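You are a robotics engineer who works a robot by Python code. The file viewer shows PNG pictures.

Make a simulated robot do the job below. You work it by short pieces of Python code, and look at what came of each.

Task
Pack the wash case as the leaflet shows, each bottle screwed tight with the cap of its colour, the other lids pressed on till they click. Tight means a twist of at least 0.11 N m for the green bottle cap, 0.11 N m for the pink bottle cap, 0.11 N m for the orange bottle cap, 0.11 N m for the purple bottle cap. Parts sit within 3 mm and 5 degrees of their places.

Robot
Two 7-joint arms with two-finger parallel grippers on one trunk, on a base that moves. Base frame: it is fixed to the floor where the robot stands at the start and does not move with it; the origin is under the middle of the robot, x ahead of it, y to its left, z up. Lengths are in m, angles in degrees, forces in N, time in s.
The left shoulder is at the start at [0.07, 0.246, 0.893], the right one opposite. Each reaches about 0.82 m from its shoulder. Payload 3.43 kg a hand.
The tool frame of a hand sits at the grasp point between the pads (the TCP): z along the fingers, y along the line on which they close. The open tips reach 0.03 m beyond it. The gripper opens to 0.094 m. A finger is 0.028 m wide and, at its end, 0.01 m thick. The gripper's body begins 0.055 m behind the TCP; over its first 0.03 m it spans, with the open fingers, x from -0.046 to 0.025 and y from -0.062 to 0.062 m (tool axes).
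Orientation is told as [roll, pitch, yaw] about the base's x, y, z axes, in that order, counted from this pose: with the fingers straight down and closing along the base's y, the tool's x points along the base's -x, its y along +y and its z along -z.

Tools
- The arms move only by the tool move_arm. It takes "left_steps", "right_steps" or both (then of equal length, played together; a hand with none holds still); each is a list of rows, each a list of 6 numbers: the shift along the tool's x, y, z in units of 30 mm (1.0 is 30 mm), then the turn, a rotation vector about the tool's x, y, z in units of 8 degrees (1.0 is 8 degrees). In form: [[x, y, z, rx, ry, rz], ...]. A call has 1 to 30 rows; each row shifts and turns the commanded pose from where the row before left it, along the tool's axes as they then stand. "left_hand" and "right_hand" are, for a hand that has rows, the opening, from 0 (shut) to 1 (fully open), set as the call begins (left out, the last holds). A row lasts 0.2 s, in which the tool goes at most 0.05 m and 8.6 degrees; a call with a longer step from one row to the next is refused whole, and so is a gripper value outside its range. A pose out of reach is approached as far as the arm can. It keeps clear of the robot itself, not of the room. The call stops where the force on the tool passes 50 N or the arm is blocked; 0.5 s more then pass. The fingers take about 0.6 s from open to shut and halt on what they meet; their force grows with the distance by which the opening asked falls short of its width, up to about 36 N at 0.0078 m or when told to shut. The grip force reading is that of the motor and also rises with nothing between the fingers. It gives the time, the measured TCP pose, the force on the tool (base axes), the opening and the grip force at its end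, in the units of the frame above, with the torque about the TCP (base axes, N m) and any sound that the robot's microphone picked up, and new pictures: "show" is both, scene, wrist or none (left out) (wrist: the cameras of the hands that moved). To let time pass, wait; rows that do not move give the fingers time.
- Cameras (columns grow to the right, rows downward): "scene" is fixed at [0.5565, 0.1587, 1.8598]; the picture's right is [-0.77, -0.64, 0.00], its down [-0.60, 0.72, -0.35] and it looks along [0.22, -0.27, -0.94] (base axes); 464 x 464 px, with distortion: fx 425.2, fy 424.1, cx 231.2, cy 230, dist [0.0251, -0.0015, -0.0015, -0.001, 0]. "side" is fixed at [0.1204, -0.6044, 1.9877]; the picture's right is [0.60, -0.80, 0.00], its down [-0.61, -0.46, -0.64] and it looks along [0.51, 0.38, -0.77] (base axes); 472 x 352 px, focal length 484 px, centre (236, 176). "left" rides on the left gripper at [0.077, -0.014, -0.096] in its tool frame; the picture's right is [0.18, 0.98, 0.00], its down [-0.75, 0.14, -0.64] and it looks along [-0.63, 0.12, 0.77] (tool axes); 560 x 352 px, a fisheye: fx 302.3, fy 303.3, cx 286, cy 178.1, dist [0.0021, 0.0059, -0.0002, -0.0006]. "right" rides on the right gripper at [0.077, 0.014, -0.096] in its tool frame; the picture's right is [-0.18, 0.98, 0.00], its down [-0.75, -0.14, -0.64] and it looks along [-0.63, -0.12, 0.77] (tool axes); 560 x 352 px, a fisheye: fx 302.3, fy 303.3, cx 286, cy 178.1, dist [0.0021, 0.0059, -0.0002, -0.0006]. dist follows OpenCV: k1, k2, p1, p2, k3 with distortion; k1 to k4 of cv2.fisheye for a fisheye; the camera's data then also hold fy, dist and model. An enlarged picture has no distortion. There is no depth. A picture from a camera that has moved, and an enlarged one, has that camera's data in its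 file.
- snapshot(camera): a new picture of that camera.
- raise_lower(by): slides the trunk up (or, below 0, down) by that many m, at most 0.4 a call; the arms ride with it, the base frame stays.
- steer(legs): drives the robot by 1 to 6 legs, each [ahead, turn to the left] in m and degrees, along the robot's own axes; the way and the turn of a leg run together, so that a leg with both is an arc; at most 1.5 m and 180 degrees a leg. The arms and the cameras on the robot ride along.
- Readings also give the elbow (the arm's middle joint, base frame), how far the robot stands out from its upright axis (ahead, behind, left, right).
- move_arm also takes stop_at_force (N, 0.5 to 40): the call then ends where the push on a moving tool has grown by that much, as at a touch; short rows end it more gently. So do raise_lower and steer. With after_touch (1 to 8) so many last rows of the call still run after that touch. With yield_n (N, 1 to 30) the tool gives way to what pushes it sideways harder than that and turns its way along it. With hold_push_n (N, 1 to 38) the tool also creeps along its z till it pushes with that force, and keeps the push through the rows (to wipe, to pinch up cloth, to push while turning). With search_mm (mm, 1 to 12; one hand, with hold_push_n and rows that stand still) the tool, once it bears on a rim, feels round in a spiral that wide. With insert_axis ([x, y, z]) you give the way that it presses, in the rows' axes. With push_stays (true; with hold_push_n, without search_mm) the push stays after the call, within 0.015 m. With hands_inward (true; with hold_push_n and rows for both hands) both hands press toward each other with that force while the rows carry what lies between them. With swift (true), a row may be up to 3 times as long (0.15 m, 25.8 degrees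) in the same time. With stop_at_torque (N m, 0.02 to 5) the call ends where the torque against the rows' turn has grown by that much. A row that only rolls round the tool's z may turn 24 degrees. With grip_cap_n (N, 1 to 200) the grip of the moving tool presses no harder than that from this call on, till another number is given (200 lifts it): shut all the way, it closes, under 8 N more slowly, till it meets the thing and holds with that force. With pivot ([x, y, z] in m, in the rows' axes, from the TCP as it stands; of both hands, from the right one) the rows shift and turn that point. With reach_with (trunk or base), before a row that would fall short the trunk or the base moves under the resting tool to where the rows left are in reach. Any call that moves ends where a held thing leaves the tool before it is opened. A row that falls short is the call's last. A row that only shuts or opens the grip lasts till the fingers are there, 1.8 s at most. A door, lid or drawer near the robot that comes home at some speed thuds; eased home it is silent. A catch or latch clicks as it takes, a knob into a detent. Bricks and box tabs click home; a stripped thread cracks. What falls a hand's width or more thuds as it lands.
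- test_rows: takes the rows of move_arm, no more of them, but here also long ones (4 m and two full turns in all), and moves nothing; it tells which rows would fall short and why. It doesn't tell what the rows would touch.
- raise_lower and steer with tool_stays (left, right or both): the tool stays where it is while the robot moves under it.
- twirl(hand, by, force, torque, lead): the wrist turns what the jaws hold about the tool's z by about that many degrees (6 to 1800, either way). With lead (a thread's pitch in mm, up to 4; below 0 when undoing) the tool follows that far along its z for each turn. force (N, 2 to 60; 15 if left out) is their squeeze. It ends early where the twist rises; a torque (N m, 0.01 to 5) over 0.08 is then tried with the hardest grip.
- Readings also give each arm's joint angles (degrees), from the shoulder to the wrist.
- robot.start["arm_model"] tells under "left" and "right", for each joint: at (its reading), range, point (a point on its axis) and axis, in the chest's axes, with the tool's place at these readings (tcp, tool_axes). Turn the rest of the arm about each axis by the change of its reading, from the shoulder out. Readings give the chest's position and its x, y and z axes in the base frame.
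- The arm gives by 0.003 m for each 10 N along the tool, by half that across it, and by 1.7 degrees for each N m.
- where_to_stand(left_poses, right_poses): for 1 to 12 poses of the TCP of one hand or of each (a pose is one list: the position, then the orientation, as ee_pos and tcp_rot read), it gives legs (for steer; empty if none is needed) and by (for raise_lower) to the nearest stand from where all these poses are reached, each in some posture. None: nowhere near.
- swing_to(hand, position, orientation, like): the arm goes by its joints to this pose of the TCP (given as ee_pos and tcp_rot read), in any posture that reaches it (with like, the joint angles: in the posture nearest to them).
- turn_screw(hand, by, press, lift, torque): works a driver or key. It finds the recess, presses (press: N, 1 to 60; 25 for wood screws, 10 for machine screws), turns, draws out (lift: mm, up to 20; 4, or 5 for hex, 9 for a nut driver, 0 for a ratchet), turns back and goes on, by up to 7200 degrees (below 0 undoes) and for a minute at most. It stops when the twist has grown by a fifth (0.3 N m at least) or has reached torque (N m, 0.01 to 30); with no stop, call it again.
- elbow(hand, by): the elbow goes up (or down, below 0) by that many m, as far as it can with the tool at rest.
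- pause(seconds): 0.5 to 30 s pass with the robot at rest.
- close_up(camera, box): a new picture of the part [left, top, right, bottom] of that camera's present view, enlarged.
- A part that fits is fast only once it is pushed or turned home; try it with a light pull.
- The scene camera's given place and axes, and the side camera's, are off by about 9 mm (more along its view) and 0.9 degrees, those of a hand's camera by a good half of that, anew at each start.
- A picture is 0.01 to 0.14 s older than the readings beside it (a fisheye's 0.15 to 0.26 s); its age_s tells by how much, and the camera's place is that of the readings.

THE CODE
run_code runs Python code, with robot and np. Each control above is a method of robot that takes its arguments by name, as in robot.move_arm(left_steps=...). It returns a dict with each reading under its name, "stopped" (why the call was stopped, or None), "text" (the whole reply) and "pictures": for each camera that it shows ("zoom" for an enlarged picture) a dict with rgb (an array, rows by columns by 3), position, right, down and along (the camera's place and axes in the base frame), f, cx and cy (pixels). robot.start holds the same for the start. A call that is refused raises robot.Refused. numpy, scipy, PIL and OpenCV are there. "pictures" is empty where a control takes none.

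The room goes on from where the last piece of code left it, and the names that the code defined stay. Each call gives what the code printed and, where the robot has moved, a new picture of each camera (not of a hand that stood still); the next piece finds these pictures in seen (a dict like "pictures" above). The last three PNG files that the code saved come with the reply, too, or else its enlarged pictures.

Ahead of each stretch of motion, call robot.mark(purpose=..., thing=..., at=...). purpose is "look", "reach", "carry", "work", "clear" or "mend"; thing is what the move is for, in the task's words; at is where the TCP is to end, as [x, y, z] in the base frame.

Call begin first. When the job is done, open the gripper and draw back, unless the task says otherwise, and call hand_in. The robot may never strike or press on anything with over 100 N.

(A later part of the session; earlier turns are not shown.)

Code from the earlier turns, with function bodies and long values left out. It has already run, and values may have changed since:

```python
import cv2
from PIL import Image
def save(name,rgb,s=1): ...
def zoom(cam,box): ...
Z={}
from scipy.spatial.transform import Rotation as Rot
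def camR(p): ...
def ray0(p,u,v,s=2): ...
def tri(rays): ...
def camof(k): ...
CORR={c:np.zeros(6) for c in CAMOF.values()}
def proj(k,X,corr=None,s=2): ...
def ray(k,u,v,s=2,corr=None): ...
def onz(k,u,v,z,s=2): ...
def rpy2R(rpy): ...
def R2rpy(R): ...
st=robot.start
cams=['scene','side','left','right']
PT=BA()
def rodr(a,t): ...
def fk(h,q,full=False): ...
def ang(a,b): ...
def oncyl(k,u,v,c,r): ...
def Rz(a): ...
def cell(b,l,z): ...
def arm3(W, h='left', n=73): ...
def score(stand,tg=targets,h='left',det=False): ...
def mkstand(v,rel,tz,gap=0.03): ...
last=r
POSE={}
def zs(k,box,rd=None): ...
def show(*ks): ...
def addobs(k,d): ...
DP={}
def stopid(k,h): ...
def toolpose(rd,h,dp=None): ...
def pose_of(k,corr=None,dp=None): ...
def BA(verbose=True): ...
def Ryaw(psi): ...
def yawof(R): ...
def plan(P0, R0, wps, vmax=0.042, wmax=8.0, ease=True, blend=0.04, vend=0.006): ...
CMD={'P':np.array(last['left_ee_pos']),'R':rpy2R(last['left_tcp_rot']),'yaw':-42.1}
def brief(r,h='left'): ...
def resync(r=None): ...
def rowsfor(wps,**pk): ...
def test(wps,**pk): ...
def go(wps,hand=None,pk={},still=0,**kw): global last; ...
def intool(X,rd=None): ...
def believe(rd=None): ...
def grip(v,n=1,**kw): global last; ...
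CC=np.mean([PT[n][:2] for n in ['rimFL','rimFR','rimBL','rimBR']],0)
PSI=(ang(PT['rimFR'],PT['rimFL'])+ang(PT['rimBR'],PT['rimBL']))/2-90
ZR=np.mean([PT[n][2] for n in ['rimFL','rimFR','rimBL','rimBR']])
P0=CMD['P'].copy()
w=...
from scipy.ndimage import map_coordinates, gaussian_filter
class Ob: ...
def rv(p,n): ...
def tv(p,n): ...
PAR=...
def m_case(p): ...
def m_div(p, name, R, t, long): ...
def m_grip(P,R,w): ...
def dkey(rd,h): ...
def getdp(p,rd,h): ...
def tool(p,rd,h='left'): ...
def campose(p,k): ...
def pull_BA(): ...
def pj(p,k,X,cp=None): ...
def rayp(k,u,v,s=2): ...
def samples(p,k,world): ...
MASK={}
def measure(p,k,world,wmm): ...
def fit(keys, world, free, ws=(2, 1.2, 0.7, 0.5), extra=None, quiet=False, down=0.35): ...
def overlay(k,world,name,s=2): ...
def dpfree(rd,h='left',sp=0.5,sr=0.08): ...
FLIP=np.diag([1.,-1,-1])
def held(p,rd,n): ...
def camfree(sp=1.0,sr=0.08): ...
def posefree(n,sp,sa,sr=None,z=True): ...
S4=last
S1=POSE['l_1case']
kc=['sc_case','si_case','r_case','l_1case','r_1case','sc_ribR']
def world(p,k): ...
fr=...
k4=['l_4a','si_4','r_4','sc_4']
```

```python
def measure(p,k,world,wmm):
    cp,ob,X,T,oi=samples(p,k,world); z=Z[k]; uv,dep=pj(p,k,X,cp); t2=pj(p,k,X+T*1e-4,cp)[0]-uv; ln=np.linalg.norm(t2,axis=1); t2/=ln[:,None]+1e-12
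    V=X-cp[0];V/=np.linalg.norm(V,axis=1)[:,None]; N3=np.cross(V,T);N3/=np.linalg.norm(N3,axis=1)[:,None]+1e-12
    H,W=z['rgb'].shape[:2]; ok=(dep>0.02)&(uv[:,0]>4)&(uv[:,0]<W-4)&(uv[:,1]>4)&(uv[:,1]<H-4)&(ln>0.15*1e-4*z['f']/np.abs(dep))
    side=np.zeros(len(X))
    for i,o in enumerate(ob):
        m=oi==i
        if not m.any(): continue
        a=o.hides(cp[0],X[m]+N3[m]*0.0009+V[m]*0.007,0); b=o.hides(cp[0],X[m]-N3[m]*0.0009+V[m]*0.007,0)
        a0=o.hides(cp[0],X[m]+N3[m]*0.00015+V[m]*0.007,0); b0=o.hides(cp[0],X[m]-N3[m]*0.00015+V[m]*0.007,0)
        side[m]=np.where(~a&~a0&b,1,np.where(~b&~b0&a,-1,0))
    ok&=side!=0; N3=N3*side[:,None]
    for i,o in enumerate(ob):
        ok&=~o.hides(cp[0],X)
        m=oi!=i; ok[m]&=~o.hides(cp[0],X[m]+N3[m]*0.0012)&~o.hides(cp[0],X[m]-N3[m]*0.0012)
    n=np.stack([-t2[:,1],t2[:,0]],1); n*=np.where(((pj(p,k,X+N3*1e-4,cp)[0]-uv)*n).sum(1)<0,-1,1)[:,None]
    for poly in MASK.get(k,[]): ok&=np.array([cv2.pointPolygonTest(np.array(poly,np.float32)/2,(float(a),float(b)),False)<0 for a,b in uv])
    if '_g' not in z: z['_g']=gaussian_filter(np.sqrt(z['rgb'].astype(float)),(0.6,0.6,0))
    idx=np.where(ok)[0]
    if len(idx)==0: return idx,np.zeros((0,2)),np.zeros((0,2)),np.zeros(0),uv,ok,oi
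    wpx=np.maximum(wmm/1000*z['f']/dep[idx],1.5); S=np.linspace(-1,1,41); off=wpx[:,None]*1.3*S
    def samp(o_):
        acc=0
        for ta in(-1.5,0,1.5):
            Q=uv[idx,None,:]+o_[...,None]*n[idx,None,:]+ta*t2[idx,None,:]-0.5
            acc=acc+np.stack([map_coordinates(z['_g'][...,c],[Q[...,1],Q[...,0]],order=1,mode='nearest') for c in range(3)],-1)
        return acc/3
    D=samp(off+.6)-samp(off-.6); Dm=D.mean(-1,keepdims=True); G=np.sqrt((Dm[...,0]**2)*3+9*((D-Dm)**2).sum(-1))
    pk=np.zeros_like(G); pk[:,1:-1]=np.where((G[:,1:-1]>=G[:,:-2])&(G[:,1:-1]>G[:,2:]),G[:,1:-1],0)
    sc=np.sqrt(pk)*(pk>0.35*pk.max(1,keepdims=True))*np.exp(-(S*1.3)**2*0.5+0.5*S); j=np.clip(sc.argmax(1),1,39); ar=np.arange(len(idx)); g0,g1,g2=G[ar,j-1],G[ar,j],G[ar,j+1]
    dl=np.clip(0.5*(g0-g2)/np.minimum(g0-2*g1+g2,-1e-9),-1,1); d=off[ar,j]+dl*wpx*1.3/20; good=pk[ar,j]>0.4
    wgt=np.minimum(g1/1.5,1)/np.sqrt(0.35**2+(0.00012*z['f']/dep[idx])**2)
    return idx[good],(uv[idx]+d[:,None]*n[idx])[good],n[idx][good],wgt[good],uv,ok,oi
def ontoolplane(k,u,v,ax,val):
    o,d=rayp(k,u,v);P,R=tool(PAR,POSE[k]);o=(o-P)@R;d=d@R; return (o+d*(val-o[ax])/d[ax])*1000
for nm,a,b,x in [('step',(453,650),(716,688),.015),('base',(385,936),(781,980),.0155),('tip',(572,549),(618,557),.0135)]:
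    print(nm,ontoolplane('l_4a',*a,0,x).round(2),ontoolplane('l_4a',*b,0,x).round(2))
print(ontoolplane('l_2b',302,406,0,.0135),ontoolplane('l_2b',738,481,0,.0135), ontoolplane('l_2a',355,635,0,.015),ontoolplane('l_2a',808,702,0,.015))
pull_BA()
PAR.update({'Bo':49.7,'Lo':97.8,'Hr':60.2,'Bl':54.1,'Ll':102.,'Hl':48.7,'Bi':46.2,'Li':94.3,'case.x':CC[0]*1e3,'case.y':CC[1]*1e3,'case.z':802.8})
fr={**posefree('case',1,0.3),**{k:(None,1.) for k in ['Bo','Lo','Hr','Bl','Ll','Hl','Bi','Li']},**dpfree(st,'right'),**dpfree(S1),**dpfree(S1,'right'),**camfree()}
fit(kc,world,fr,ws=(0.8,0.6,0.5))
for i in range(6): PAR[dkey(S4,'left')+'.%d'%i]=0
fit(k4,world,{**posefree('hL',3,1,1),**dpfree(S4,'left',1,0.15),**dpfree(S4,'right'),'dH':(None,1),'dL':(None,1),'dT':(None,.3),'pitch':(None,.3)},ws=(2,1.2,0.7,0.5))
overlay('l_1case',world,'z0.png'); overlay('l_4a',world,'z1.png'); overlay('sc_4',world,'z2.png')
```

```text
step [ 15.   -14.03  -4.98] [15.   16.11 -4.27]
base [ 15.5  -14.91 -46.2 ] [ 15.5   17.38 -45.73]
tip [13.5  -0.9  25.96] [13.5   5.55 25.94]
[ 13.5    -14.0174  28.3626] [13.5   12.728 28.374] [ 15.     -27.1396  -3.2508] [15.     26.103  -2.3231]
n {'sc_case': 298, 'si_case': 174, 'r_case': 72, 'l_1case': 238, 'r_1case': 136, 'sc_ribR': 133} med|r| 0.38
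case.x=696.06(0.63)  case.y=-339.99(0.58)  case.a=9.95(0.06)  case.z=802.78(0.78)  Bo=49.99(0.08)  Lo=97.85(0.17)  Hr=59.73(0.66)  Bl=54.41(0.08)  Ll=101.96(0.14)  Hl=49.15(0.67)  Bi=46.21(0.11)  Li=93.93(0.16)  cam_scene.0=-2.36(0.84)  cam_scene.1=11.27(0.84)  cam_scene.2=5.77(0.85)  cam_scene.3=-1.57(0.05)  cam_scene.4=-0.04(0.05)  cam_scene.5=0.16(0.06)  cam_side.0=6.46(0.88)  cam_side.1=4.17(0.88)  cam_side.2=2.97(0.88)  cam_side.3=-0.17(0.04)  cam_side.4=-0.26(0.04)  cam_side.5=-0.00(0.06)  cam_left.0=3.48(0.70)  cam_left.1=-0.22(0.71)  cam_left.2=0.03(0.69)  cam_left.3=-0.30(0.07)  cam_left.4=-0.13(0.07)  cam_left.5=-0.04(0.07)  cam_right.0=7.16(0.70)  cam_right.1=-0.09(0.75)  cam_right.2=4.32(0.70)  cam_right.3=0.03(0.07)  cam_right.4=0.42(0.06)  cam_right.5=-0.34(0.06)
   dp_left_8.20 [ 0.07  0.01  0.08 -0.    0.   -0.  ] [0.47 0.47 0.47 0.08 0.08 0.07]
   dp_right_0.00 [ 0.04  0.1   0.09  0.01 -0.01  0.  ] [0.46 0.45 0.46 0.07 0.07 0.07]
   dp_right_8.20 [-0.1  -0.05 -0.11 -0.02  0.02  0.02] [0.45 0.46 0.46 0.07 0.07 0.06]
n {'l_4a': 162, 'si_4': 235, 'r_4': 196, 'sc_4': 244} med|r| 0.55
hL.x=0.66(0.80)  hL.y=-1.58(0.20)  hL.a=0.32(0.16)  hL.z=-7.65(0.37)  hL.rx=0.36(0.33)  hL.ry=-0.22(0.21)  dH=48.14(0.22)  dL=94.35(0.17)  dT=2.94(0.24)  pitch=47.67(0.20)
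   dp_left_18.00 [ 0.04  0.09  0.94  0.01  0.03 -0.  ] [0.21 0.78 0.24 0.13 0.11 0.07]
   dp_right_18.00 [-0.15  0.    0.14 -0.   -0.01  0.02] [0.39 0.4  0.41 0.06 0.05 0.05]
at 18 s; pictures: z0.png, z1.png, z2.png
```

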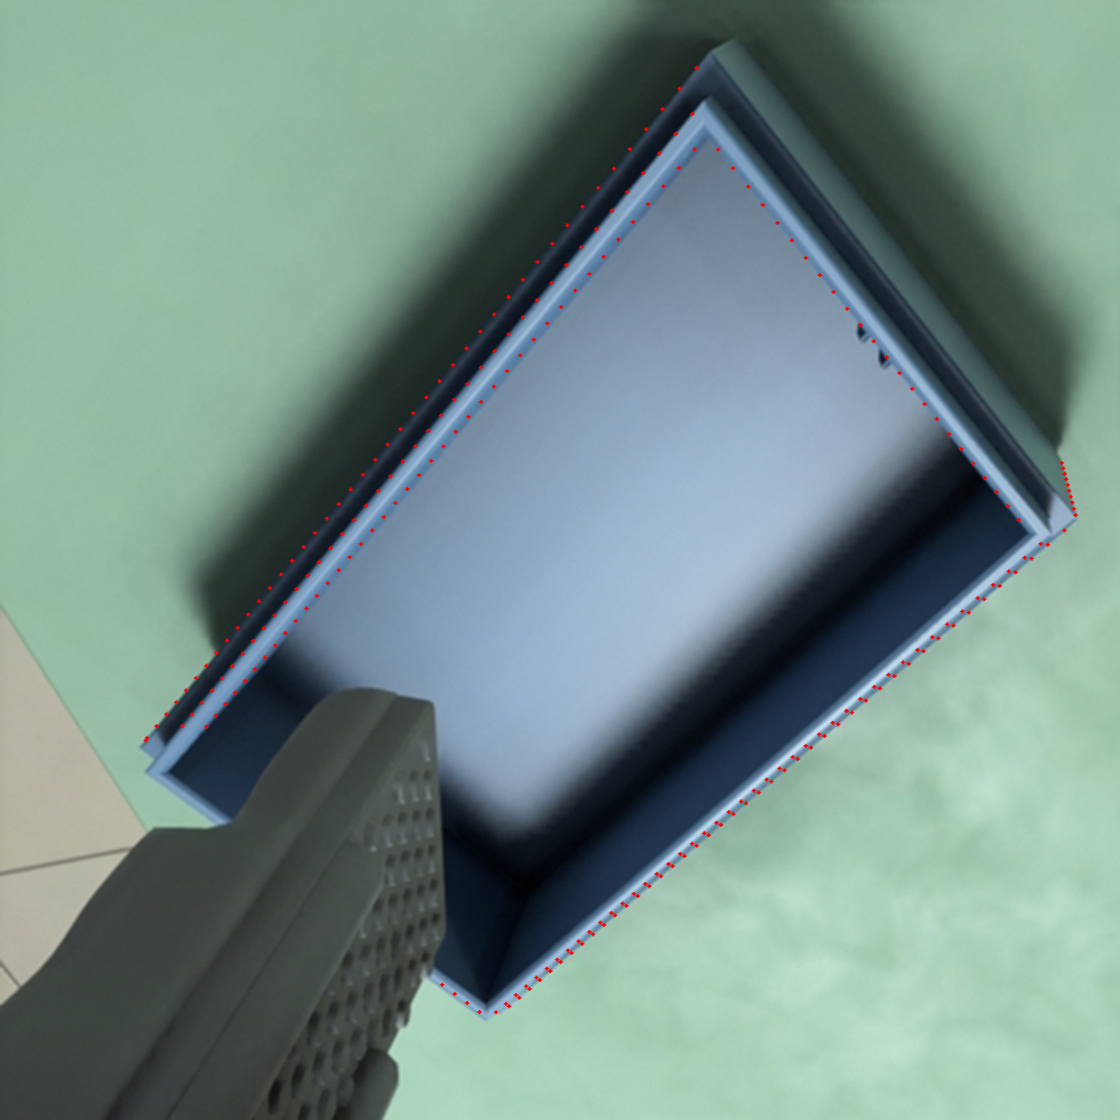

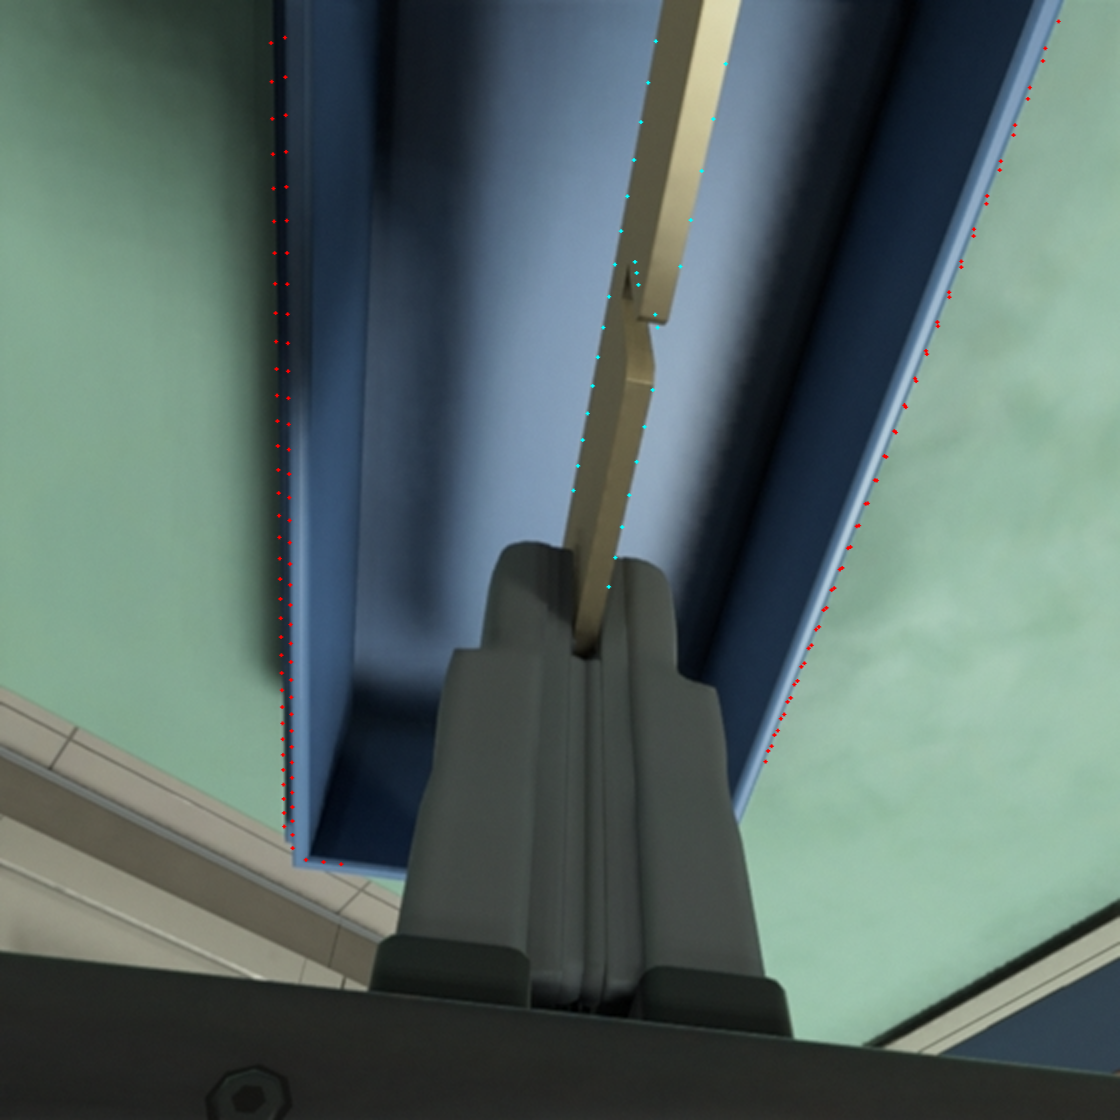

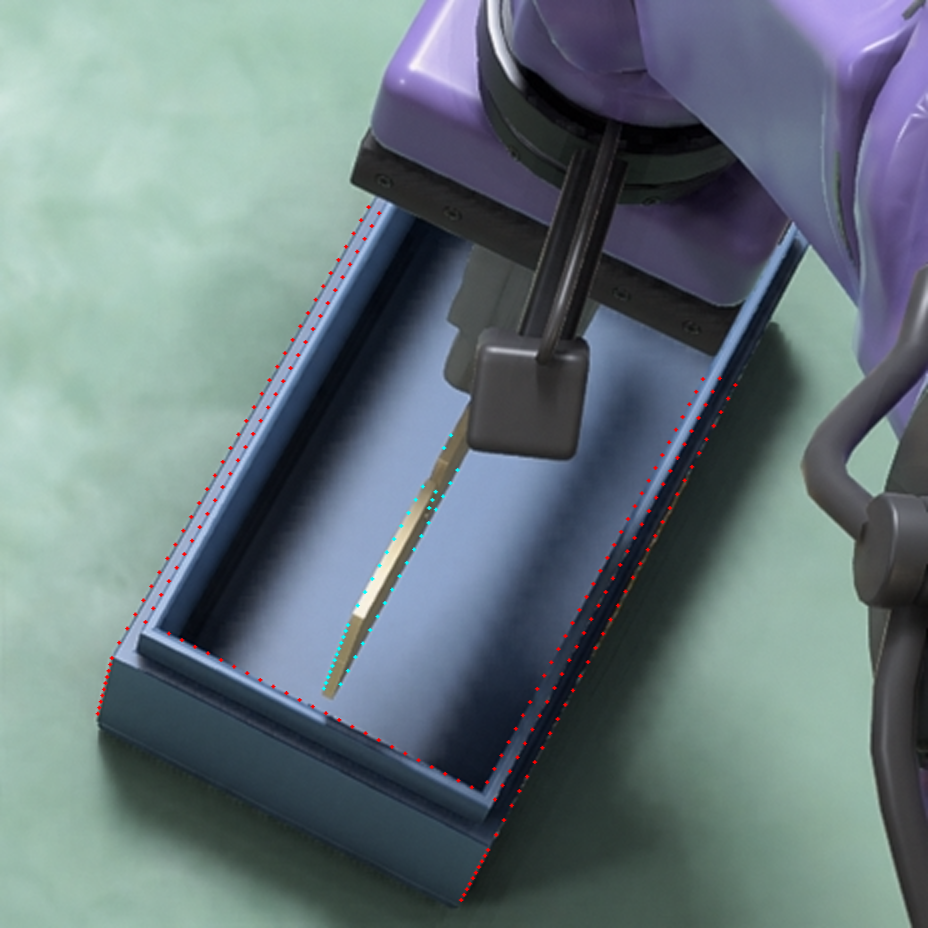

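```python
def incase(X): return ((np.array(X)-tv(PAR,'case'))@rv(PAR,'case'))*1000
def fromcase(b,l,z): return tv(PAR,'case')+rv(PAR,'case')@np.array([b,l,z])/1000
Rh,th=held(PAR,S4,'hL')
for x in(.0943,-.0943): print('fit',incase(th+Rh@[x,0,-.05]).round(2),incase(th+Rh@[x,0,0]).round(2))
X,e=tri([rayp('r_4',990,448),rayp('si_4',263,294),rayp('sc_4',334,698)]); print('front-left-bottom',incase(X).round(2),np.array(e)*1e3)
X,e=tri([rayp('r_4',287,951),rayp('si_4',693,487)]); print('front-right-bottom',incase(X).round(2),np.array(e)*1e3)
X,e=tri([rayp('si_4',270,232),rayp('sc_4',366,619)]); print('front-left-top',incase(X).round(2),np.array(e)*1e3)
X,e=tri([rayp('r_4',386,1062),rayp('si_4',709,425)]); print('front-right-top',incase(X).round(2),np.array(e)*1e3)
for nm,o in [('ribL front',[('r_1case',898,431),('l_1case',860,340),('si_case',199,193)]),('ribL back',[('r_1case',913,440),('l_1case',882,365),('si_case',208,177)]),('ribR front',[('sc_ribR',555,264),('r_ribR',477,703),('r_1case',254,924)]),('ribR back',[('sc_ribR',514,244),('r_ribR',499,730),('r_1case',262,929)])]:
    X,e=tri([rayp(*a) for a in o]); print(nm,incase(X).round(2),np.array(e)*1e3)
zs('r_4L',[510,85,560,135]); zs('r_4R',[455,150,505,200]); zs('sc_4L',[275,185,320,230]); show('r_4L','r_4R','sc_4L')
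```

```text
fit [-0.77 95.35 68.51] [ -0.61  94.88 118.51]
fit [  0.12 -93.24  66.74] [  0.28 -93.71 116.73]
front-left-bottom [-2.58 94.78 71.34] [0.3265 0.3631 0.1168]
front-right-bottom [ -2.83 -91.99  69.04] [0.6421 0.6421]
front-left-top [ -2.35  93.17 118.9 ] [0.1759 0.1759]
front-right-top [ -3.03 -91.97 118.36] [0.0734 0.0734]
ribL front [-3.13 91.55 52.62] [0.5161 0.4368 0.8153]
ribL back [ 3.18 91.82 52.55] [0.4582 0.4933 0.6358]
ribR front [ -2.9  -92.28  53.29] [0.7155 0.5371 0.961 ]
ribR back [  3.67 -92.93  52.22] [0.6902 0.9512 0.9318]
at 18 s; pictures: z0.png, z1.png, z2.png
```

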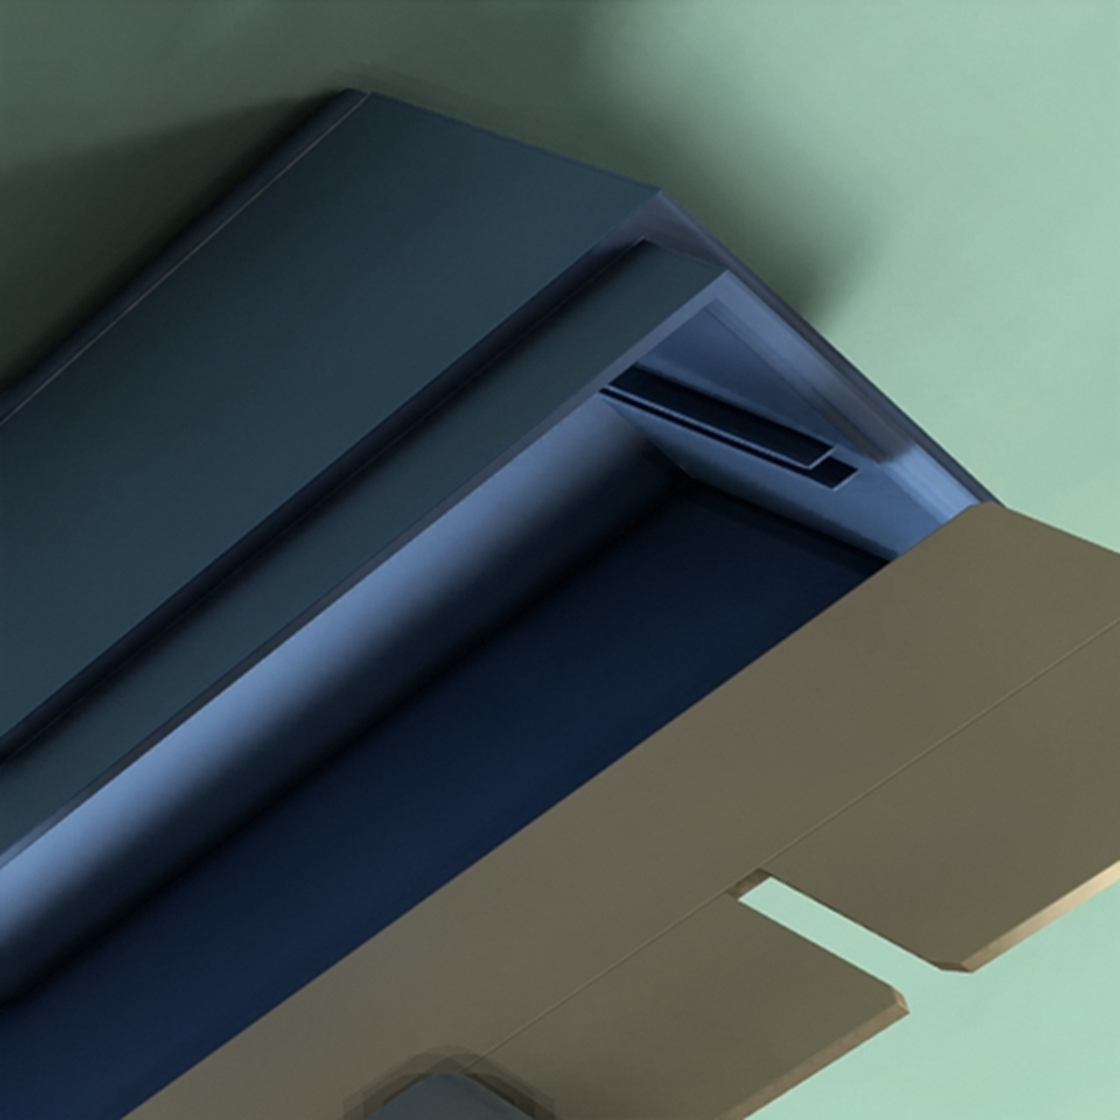

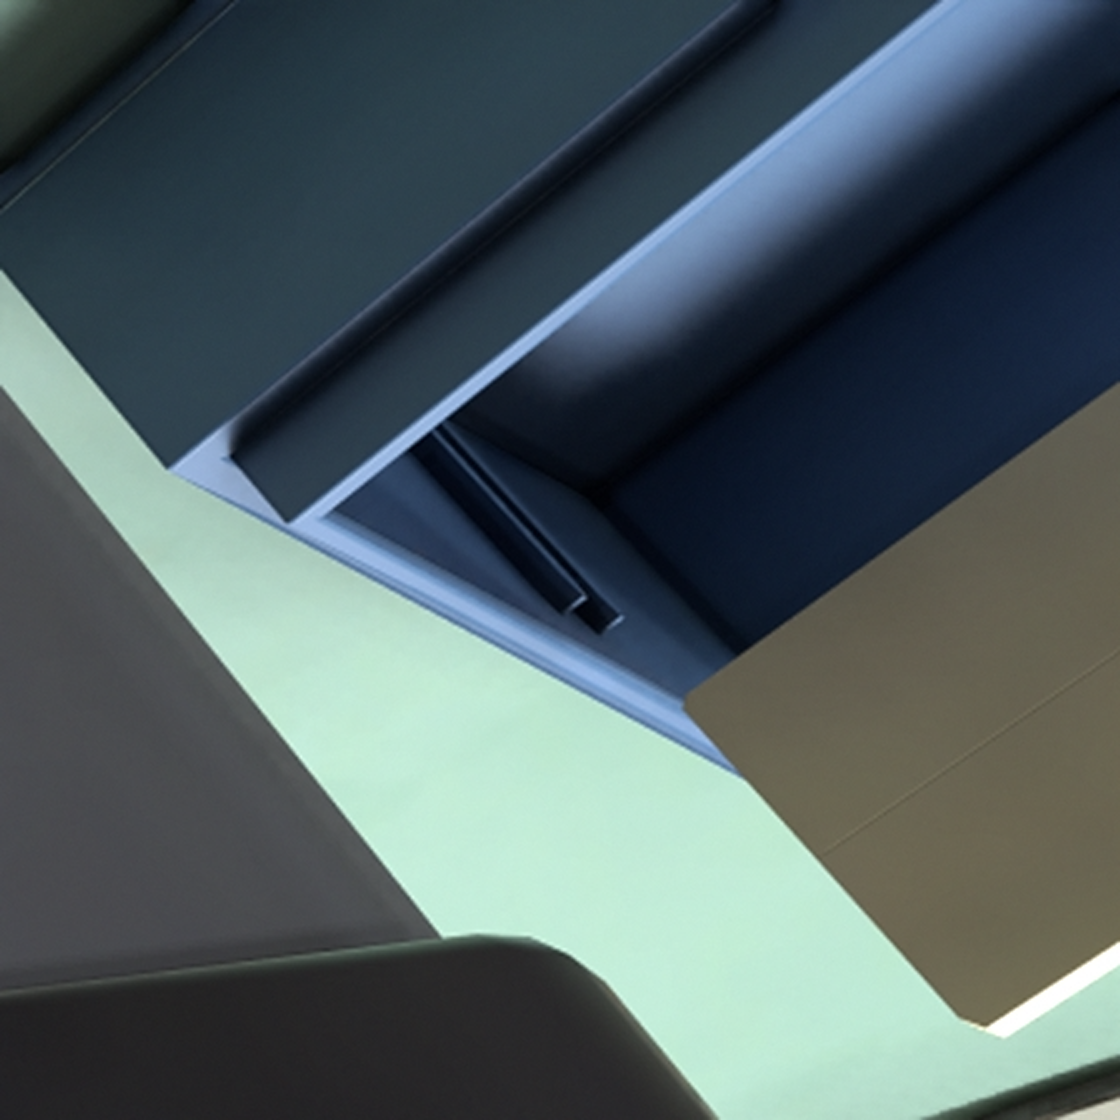

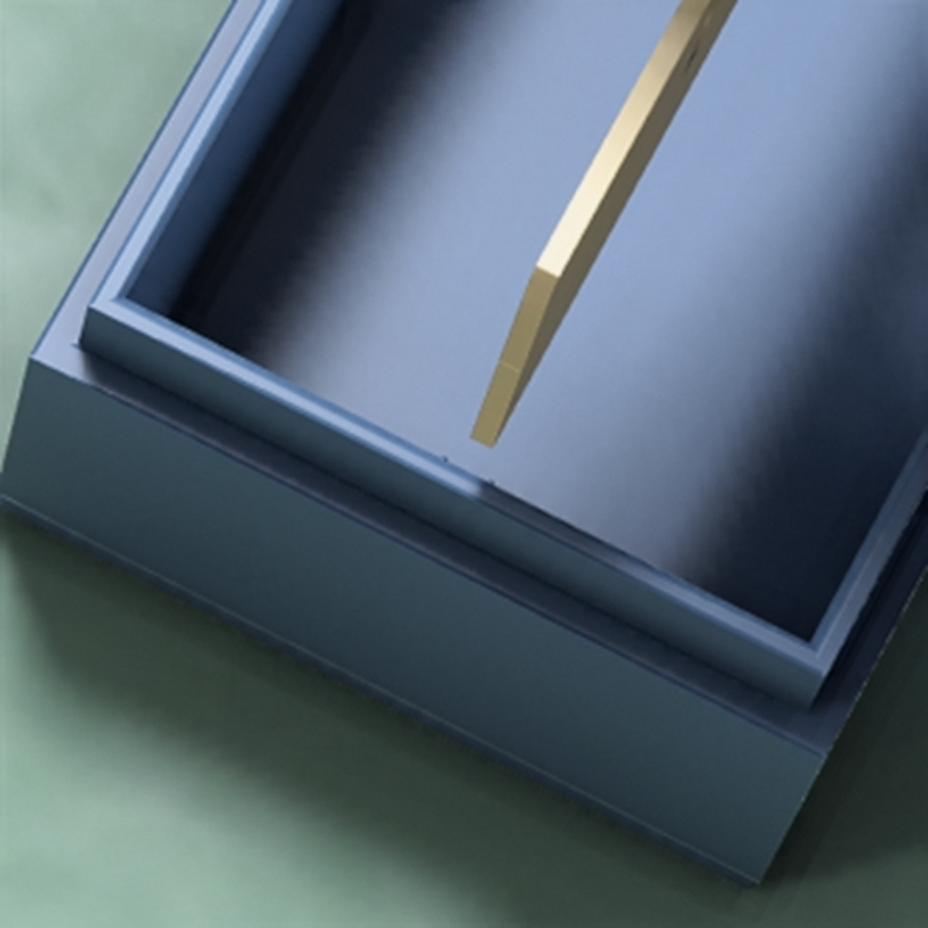

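```python
def believe(rd=None):
    P,R=tool(PAR,rd or last); CMD['P']=P; CMD['R']=R; y=yawof(R); CMD['yaw']=y+360*round((CMD['yaw']-y)/360)
def wp(P,R):
    y=yawof(R); y+=360*round((CMD['yaw']-y)/360); return (np.array(P),y,np.degrees(Rot.from_matrix(Ryaw(y).T@R).as_rotvec()))
def toolfor(n,Rp,tp):
    # tool pose that puts held part n at (Rp,tp)
    R=Rp@rv(PAR,n).T@FLIP; return tp-R@FLIP@tv(PAR,n),R
believe()
Rp=rv(PAR,'case')@Rz(90+0.08)
W=[wp(*toolfor('hL',Rp,fromcase(0.3,0,z))) for z in(113,100,52.0)]
print(W)
robot.mark(purpose='carry',thing='long divider',at=list(map(float,W[-1][0])))
r=go(W,pk=dict(vmax=0.005,blend=0.003),stop_at_force=6)
zs('l_5',[140,0,420,260]); zs('si_5',[232,205,342,314]); zs('r_5',[445,60,560,195]); zs('sc_5',[265,135,360,230]); show('sc_5','si_5','r_5')
```

```text
[(array([ 0.6949, -0.3408,  0.9234]), np.float64(-80.29382960698076), array([-0.358 , -0.2228, -0.0007])), (array([ 0.6949, -0.3408,  0.9104]), np.float64(-80.29382960698076), array([-0.358 , -0.2228, -0.0007])), (array([ 0.6949, -0.3408,  0.8624]), np.float64(-80.29382960698076), array([-0.358 , -0.2228, -0.0007]))]
t 21.6 stop None | pos [0.6959, -0.3421, 0.8629] rot [0.5, -0.2, -80.1] F [0.1, -0.8, 3.8] M [0.06, 0.0, -0.03] w 0.0022 g 36.2 
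   q [116.8, -13.7, 1.1, 76.4, 19.6, -46.0, -18.9] elbow [0.5431, -0.1613, 1.291] chest [0.1744, -0.067, 1.1903]
   >> left joints allow a turn about the tool's z of: [200.0, -60.0]
   err mm [ 1.  -1.3  0.5] deg [ 0.05 -0.14  0.19]
at 22 s; pictures: scene, left, side, z0.png, z1.png, z2.png
```

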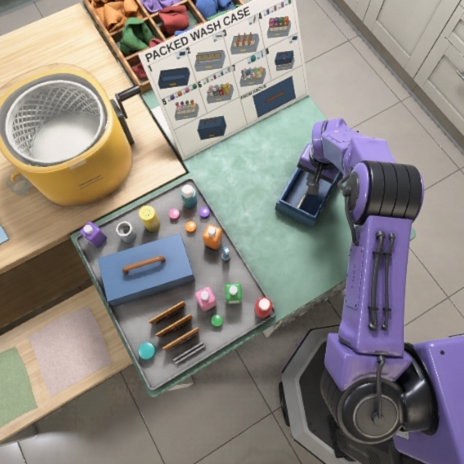

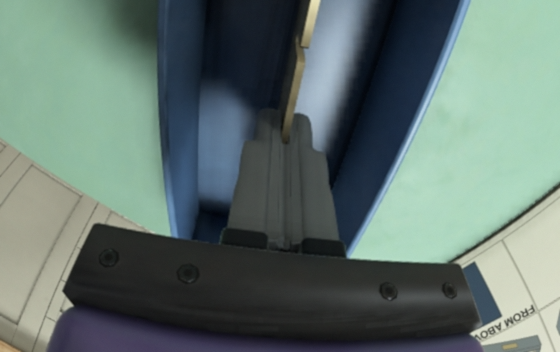

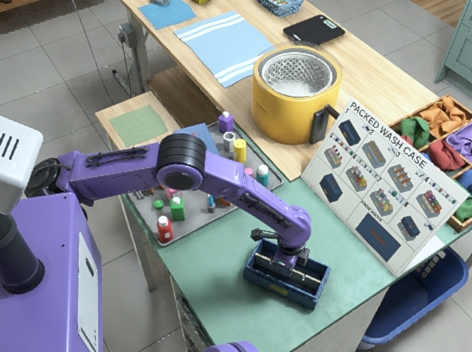

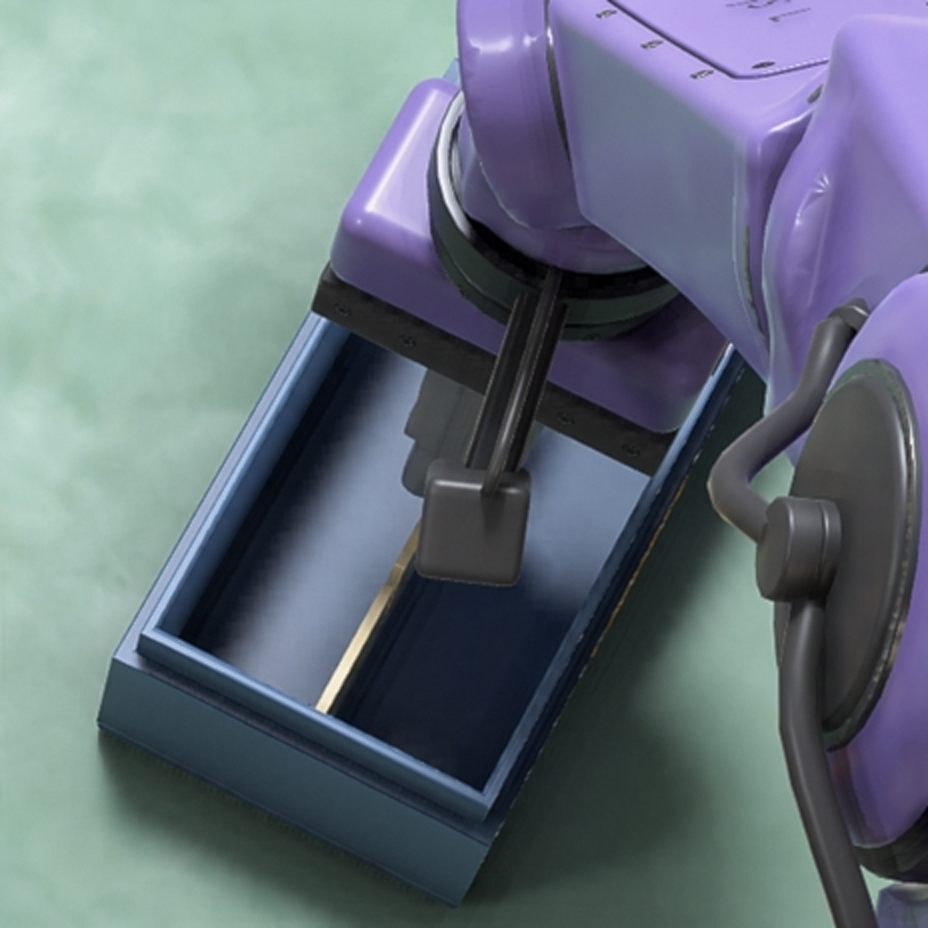

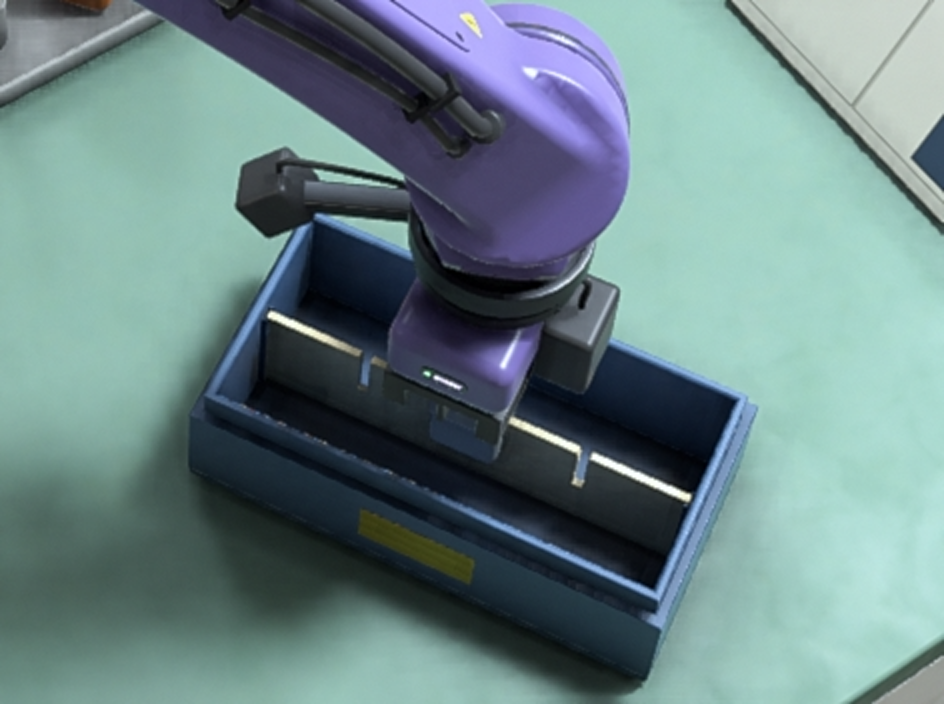

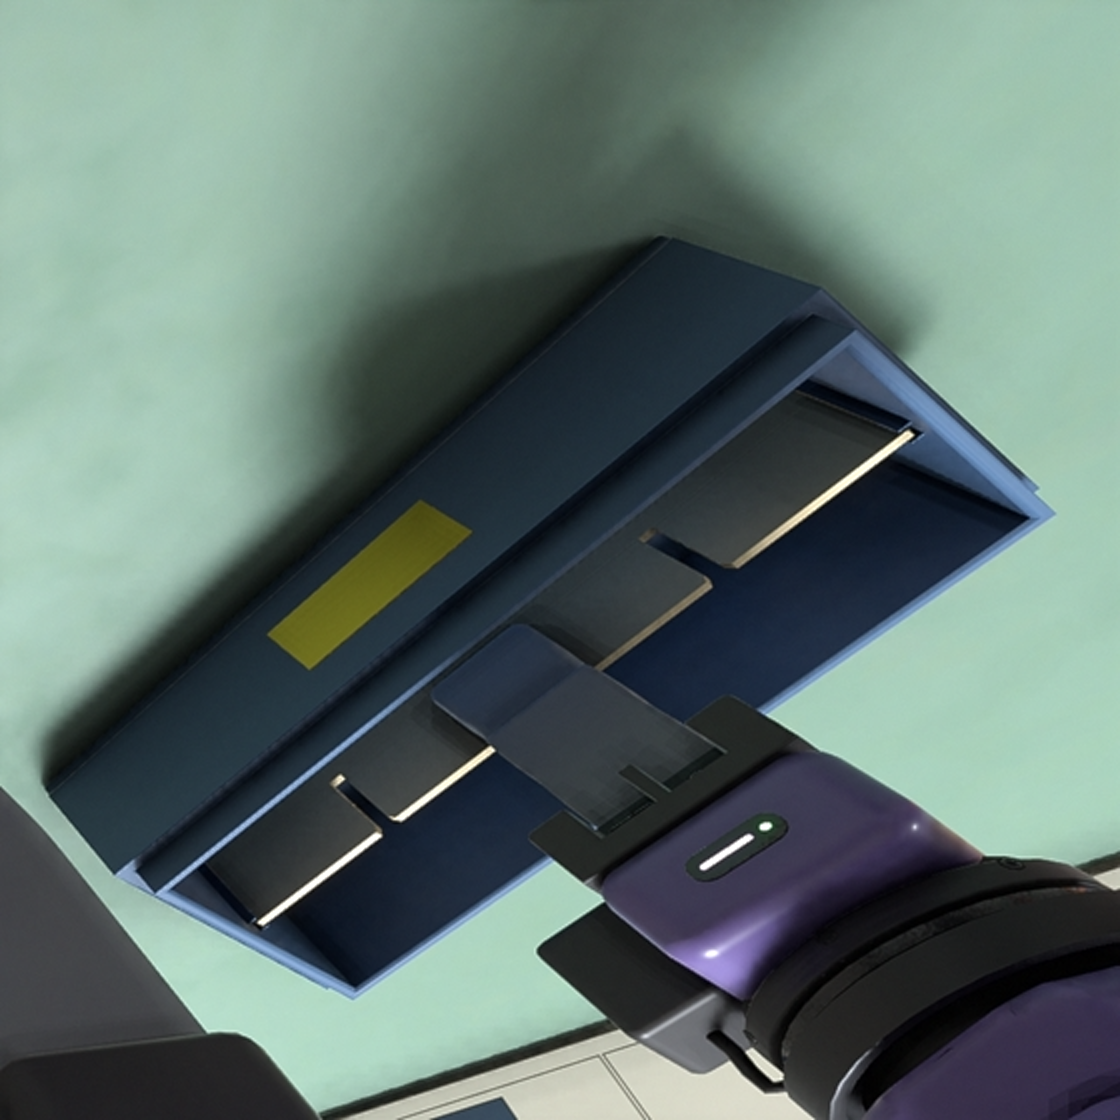

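```python
S5=last
def xdiv(n):
    c=(PT[n+'L']+PT[n+'R'])/2; a=ang(PT[n+'R'],PT[n+'L']); R=Ryaw(a-180)
    return c-R@[0.023,0.001,0.008],a-180
robot.mark(purpose='clear',thing='long divider',at=list(map(float,CMD['P']+[0,0,0.06])))
r=grip(0.235)
believe(); P0=CMD['P'].copy()
G,a=xdiv('c1'); print(G,a)
w=[(P0+[0,0,0.04],CMD['yaw']),(P0+[0,0.01,0.10],CMD['yaw']),(np.r_[G[:2],0.975]+[0,-0.01,0],a),(G+[0,0,0.05],a),(G,a)]
robot.mark(purpose='reach',thing='first cross divider',at=list(map(float,G)))
r=go(w)
zs('l_6',[140,0,420,260]); zs('si_6',[232,232,342,314]); zs('r_6',[445,60,560,195]); zs('sc_6',[265,135,360,230]); show('l_6','sc_6')
```

```text
t 22.2 stop None | pos [0.6967, -0.3415, 0.8613] rot [0.0, -0.4, -80.0] F [0.9, -0.1, 1.0] M [0.03, 0.0, 0.02] w 0.022 g 0.1 
   q [116.7, -13.3, 1.3, 76.5, 19.6, -45.9, -19.4] elbow [0.5467, -0.1567, 1.2882] chest [0.176, -0.068, 1.1891]
   >> left joints allow a turn about the tool's z of: [200.0, -60.0]
[0.688  0.1548 0.8635] -109.79423442753998
t 26.5 stop None | pos [0.6893, 0.153, 0.8666] rot [0.1, 0.1, -109.8] F [0.5, 0.1, 0.0] M [0.01, 0.01, 0.01] w 0.022 g 0.0 
   q [154.4, 36.6, -49.8, 126.5, -3.4, -11.2, -117.5] elbow [0.6034, 0.1354, 1.3842] chest [0.1755, -0.068, 1.1901]
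   >> left joints allow a turn about the tool's z of: [100.0, -350.0]
   err mm [ 1.3 -1.8  3.1] deg [ 0.06 -0.13 -0.01]
at 27 s; pictures: scene, left, side, z0.png, z1.png
```

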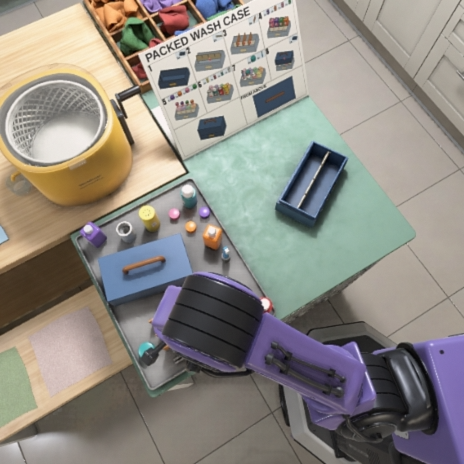

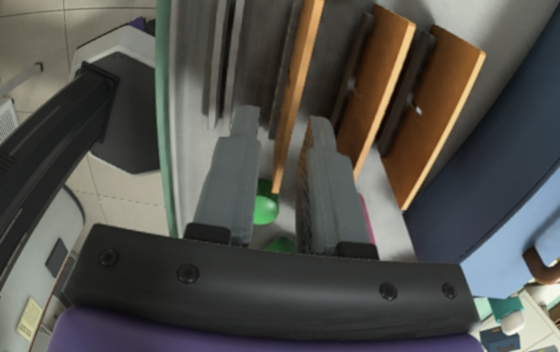

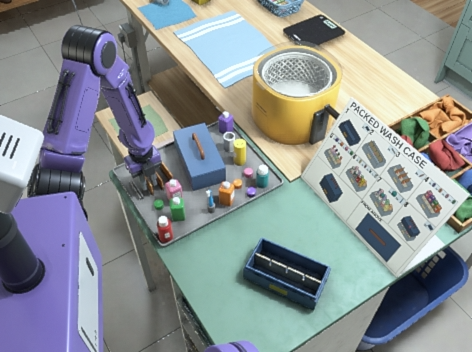

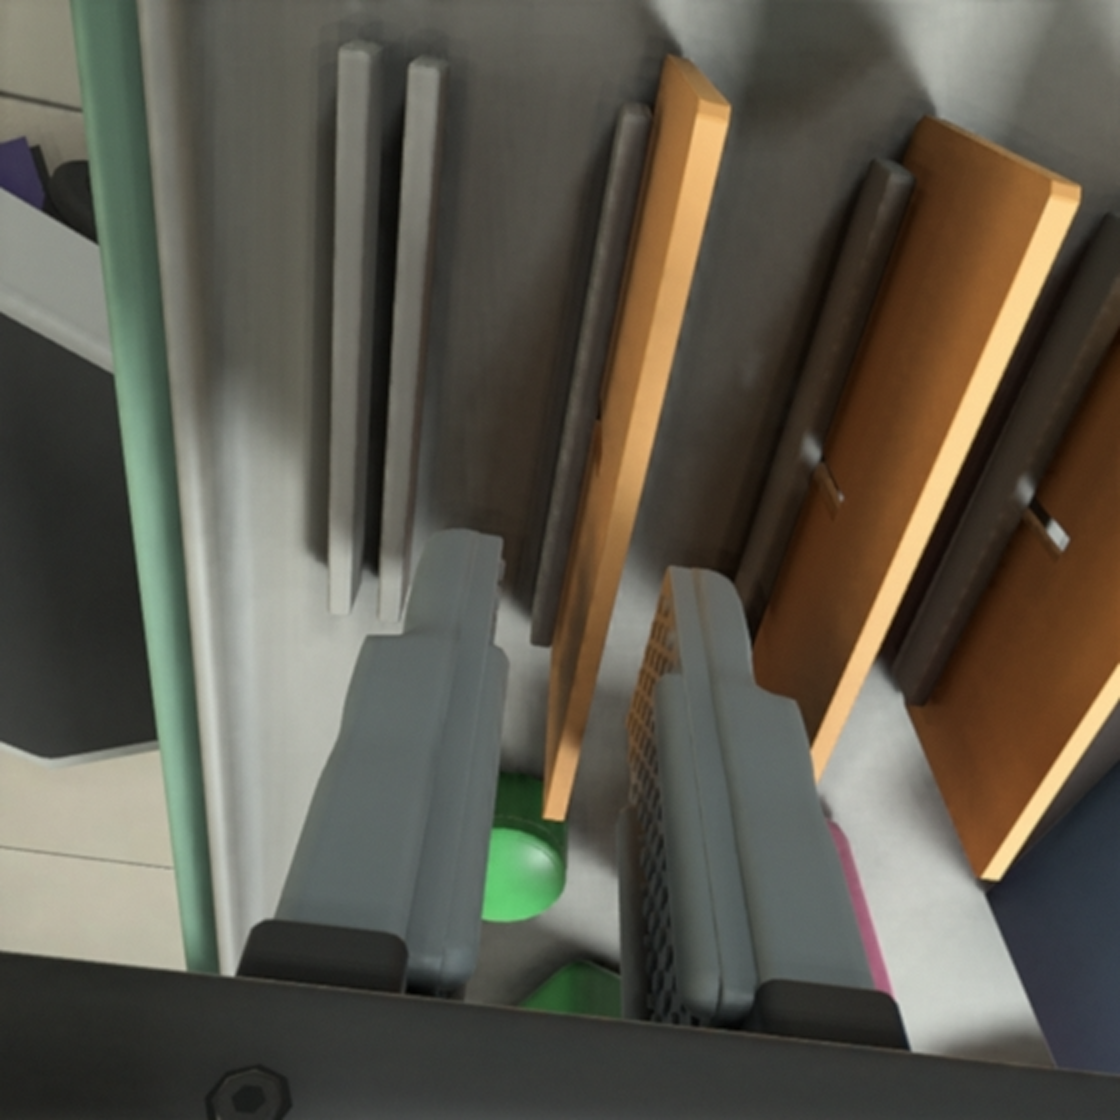

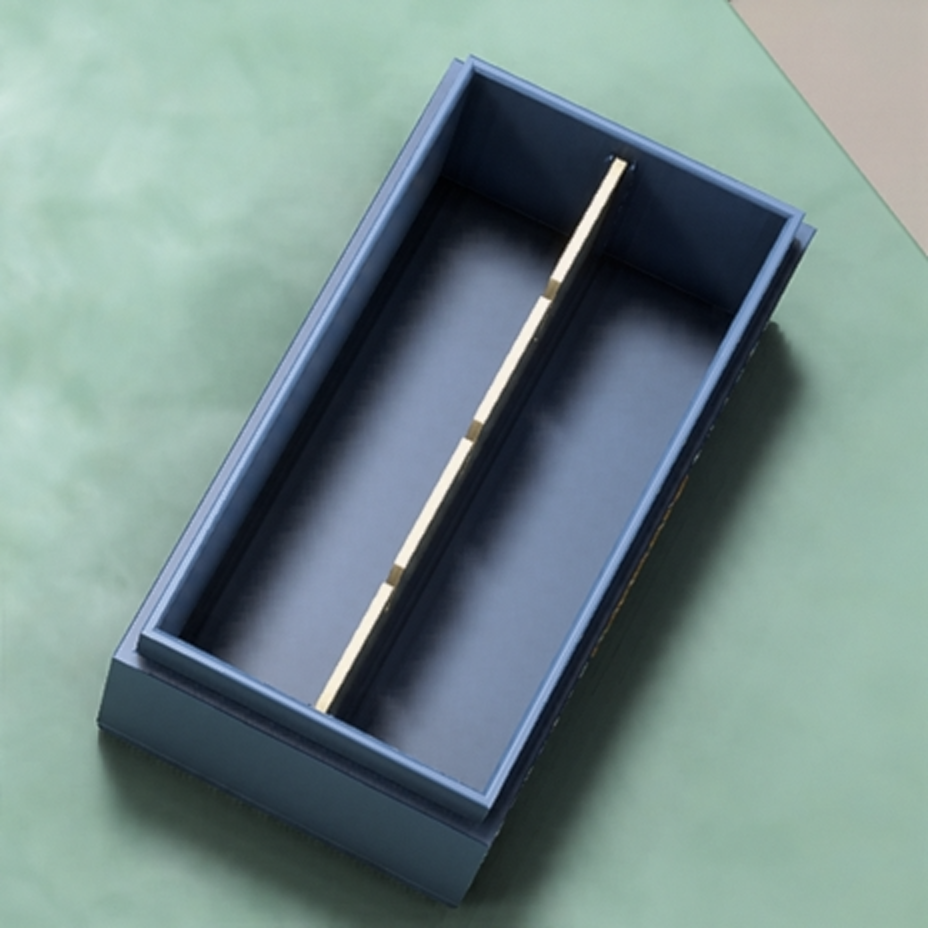

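```python
a_=ontoolplane('l_6',553,820,2,(CMD['P'][2]+0.003-0.8555)); b_=ontoolplane('l_6',710,112,2,(CMD['P'][2]+0.003-0.8555)); print(a_,b_)
def onplane(k,u,v,X0,n):
    o,d=rayp(k,u,v); return o+d*((X0-o)@n)/(d@n)
for n,uv in [('c1',(352,497)),('c2',(212,726)),('c3',(82,937))]:
    c=(PT[n+'L']+PT[n+'R'])/2; t=(PT[n+'L']-PT[n+'R']);t/=np.linalg.norm(t); nn=np.cross(t,[0,0,1]); X=onplane('l_slot',*uv,c+nn*0.0015,nn); print(n,'slot offset',((X-c)@t*1000).round(2),((X-c)[2]*1000).round(2))
r=grip(0)
zs('l_7',[140,0,420,260])
believe(); P0=CMD['P'].copy()
PAR.update({'hX.x':(a_[0]+b_[0])/2,'hX.y':-1.4,'hX.z':-11.,'hX.a':0.1,'hX.rx':0,'hX.ry':0})
CMD['yaw']=-170; Hh=wp(*toolfor('hX',rv(PAR,'case'),fromcase(0,-47.6,119))); CMD['yaw']=-109.8; print(Hh)
comp=np.array([0.001,0.0,0.002])
w=[(P0+[0,0,0.03],CMD['yaw']),(P0+[0.0,0,0.12],CMD['yaw']),(Hh[0]+[0,0.02,0.06],Hh[1]),(Hh[0]+comp,Hh[1])]
robot.mark(purpose='carry',thing='first cross divider',at=list(map(float,Hh[0]-[0,0,0.066])))
r=go(w)
def casepics(n,boxl=[140,0,420,260]):
    zs('l_%s'%n,boxl); zs('si_%s'%n,[232,215,342,314]); zs('r_%s'%n,[445,60,560,200]); zs('sc_%s'%n,[265,135,360,230]); return ['l_%s'%n,'si_%s'%n,'r_%s'%n,'sc_%s'%n]
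k8=casepics(8); show('l_8','r_8','sc_8')
```

```text
[-20.1224   0.6986  10.9556] [69.801   0.7381 10.9556]
c1 slot offset 1.55 -27.66
c2 slot offset 1.29 -27.26
c3 slot offset 1.03 -26.78
t 27.1 stop None | pos [0.6897, 0.1529, 0.8665] rot [0.1, 0.2, -109.8] F [1.1, 0.9, -0.2] M [0.02, -0.04, -0.02] w 0.0019 g 35.7 
   q [154.4, 36.6, -49.7, 126.5, -3.4, -11.2, -117.5] elbow [0.6022, 0.133, 1.3805] chest [0.1755, -0.068, 1.19]
   >> left joints allow a turn about the tool's z of: [100.0, -350.0]
(array([ 0.6796, -0.3897,  0.9328]), np.float64(-170.15112963166533), array([0., 0., 0.]))
t 31.4 stop None | pos [0.6778, -0.3883, 0.9318] rot [-0.1, 0.0, -170.2] F [-0.1, 0.3, -0.2] M [0.02, 0.03, 0.0] w 0.0019 g 36.2 
   q [121.7, -12.4, 9.8, 70.8, 13.1, -58.6, -95.0] elbow [0.5352, -0.1523, 1.3132] chest [0.1752, -0.0684, 1.1902]
   >> left joints allow a turn about the tool's z of: [120.0, -60.0]
   err mm [-2.8  1.4 -3. ] deg [ 0.1   0.02 -0.05]
at 31 s; pictures: scene, left, side, z0.png, z1.png, z2.png
```

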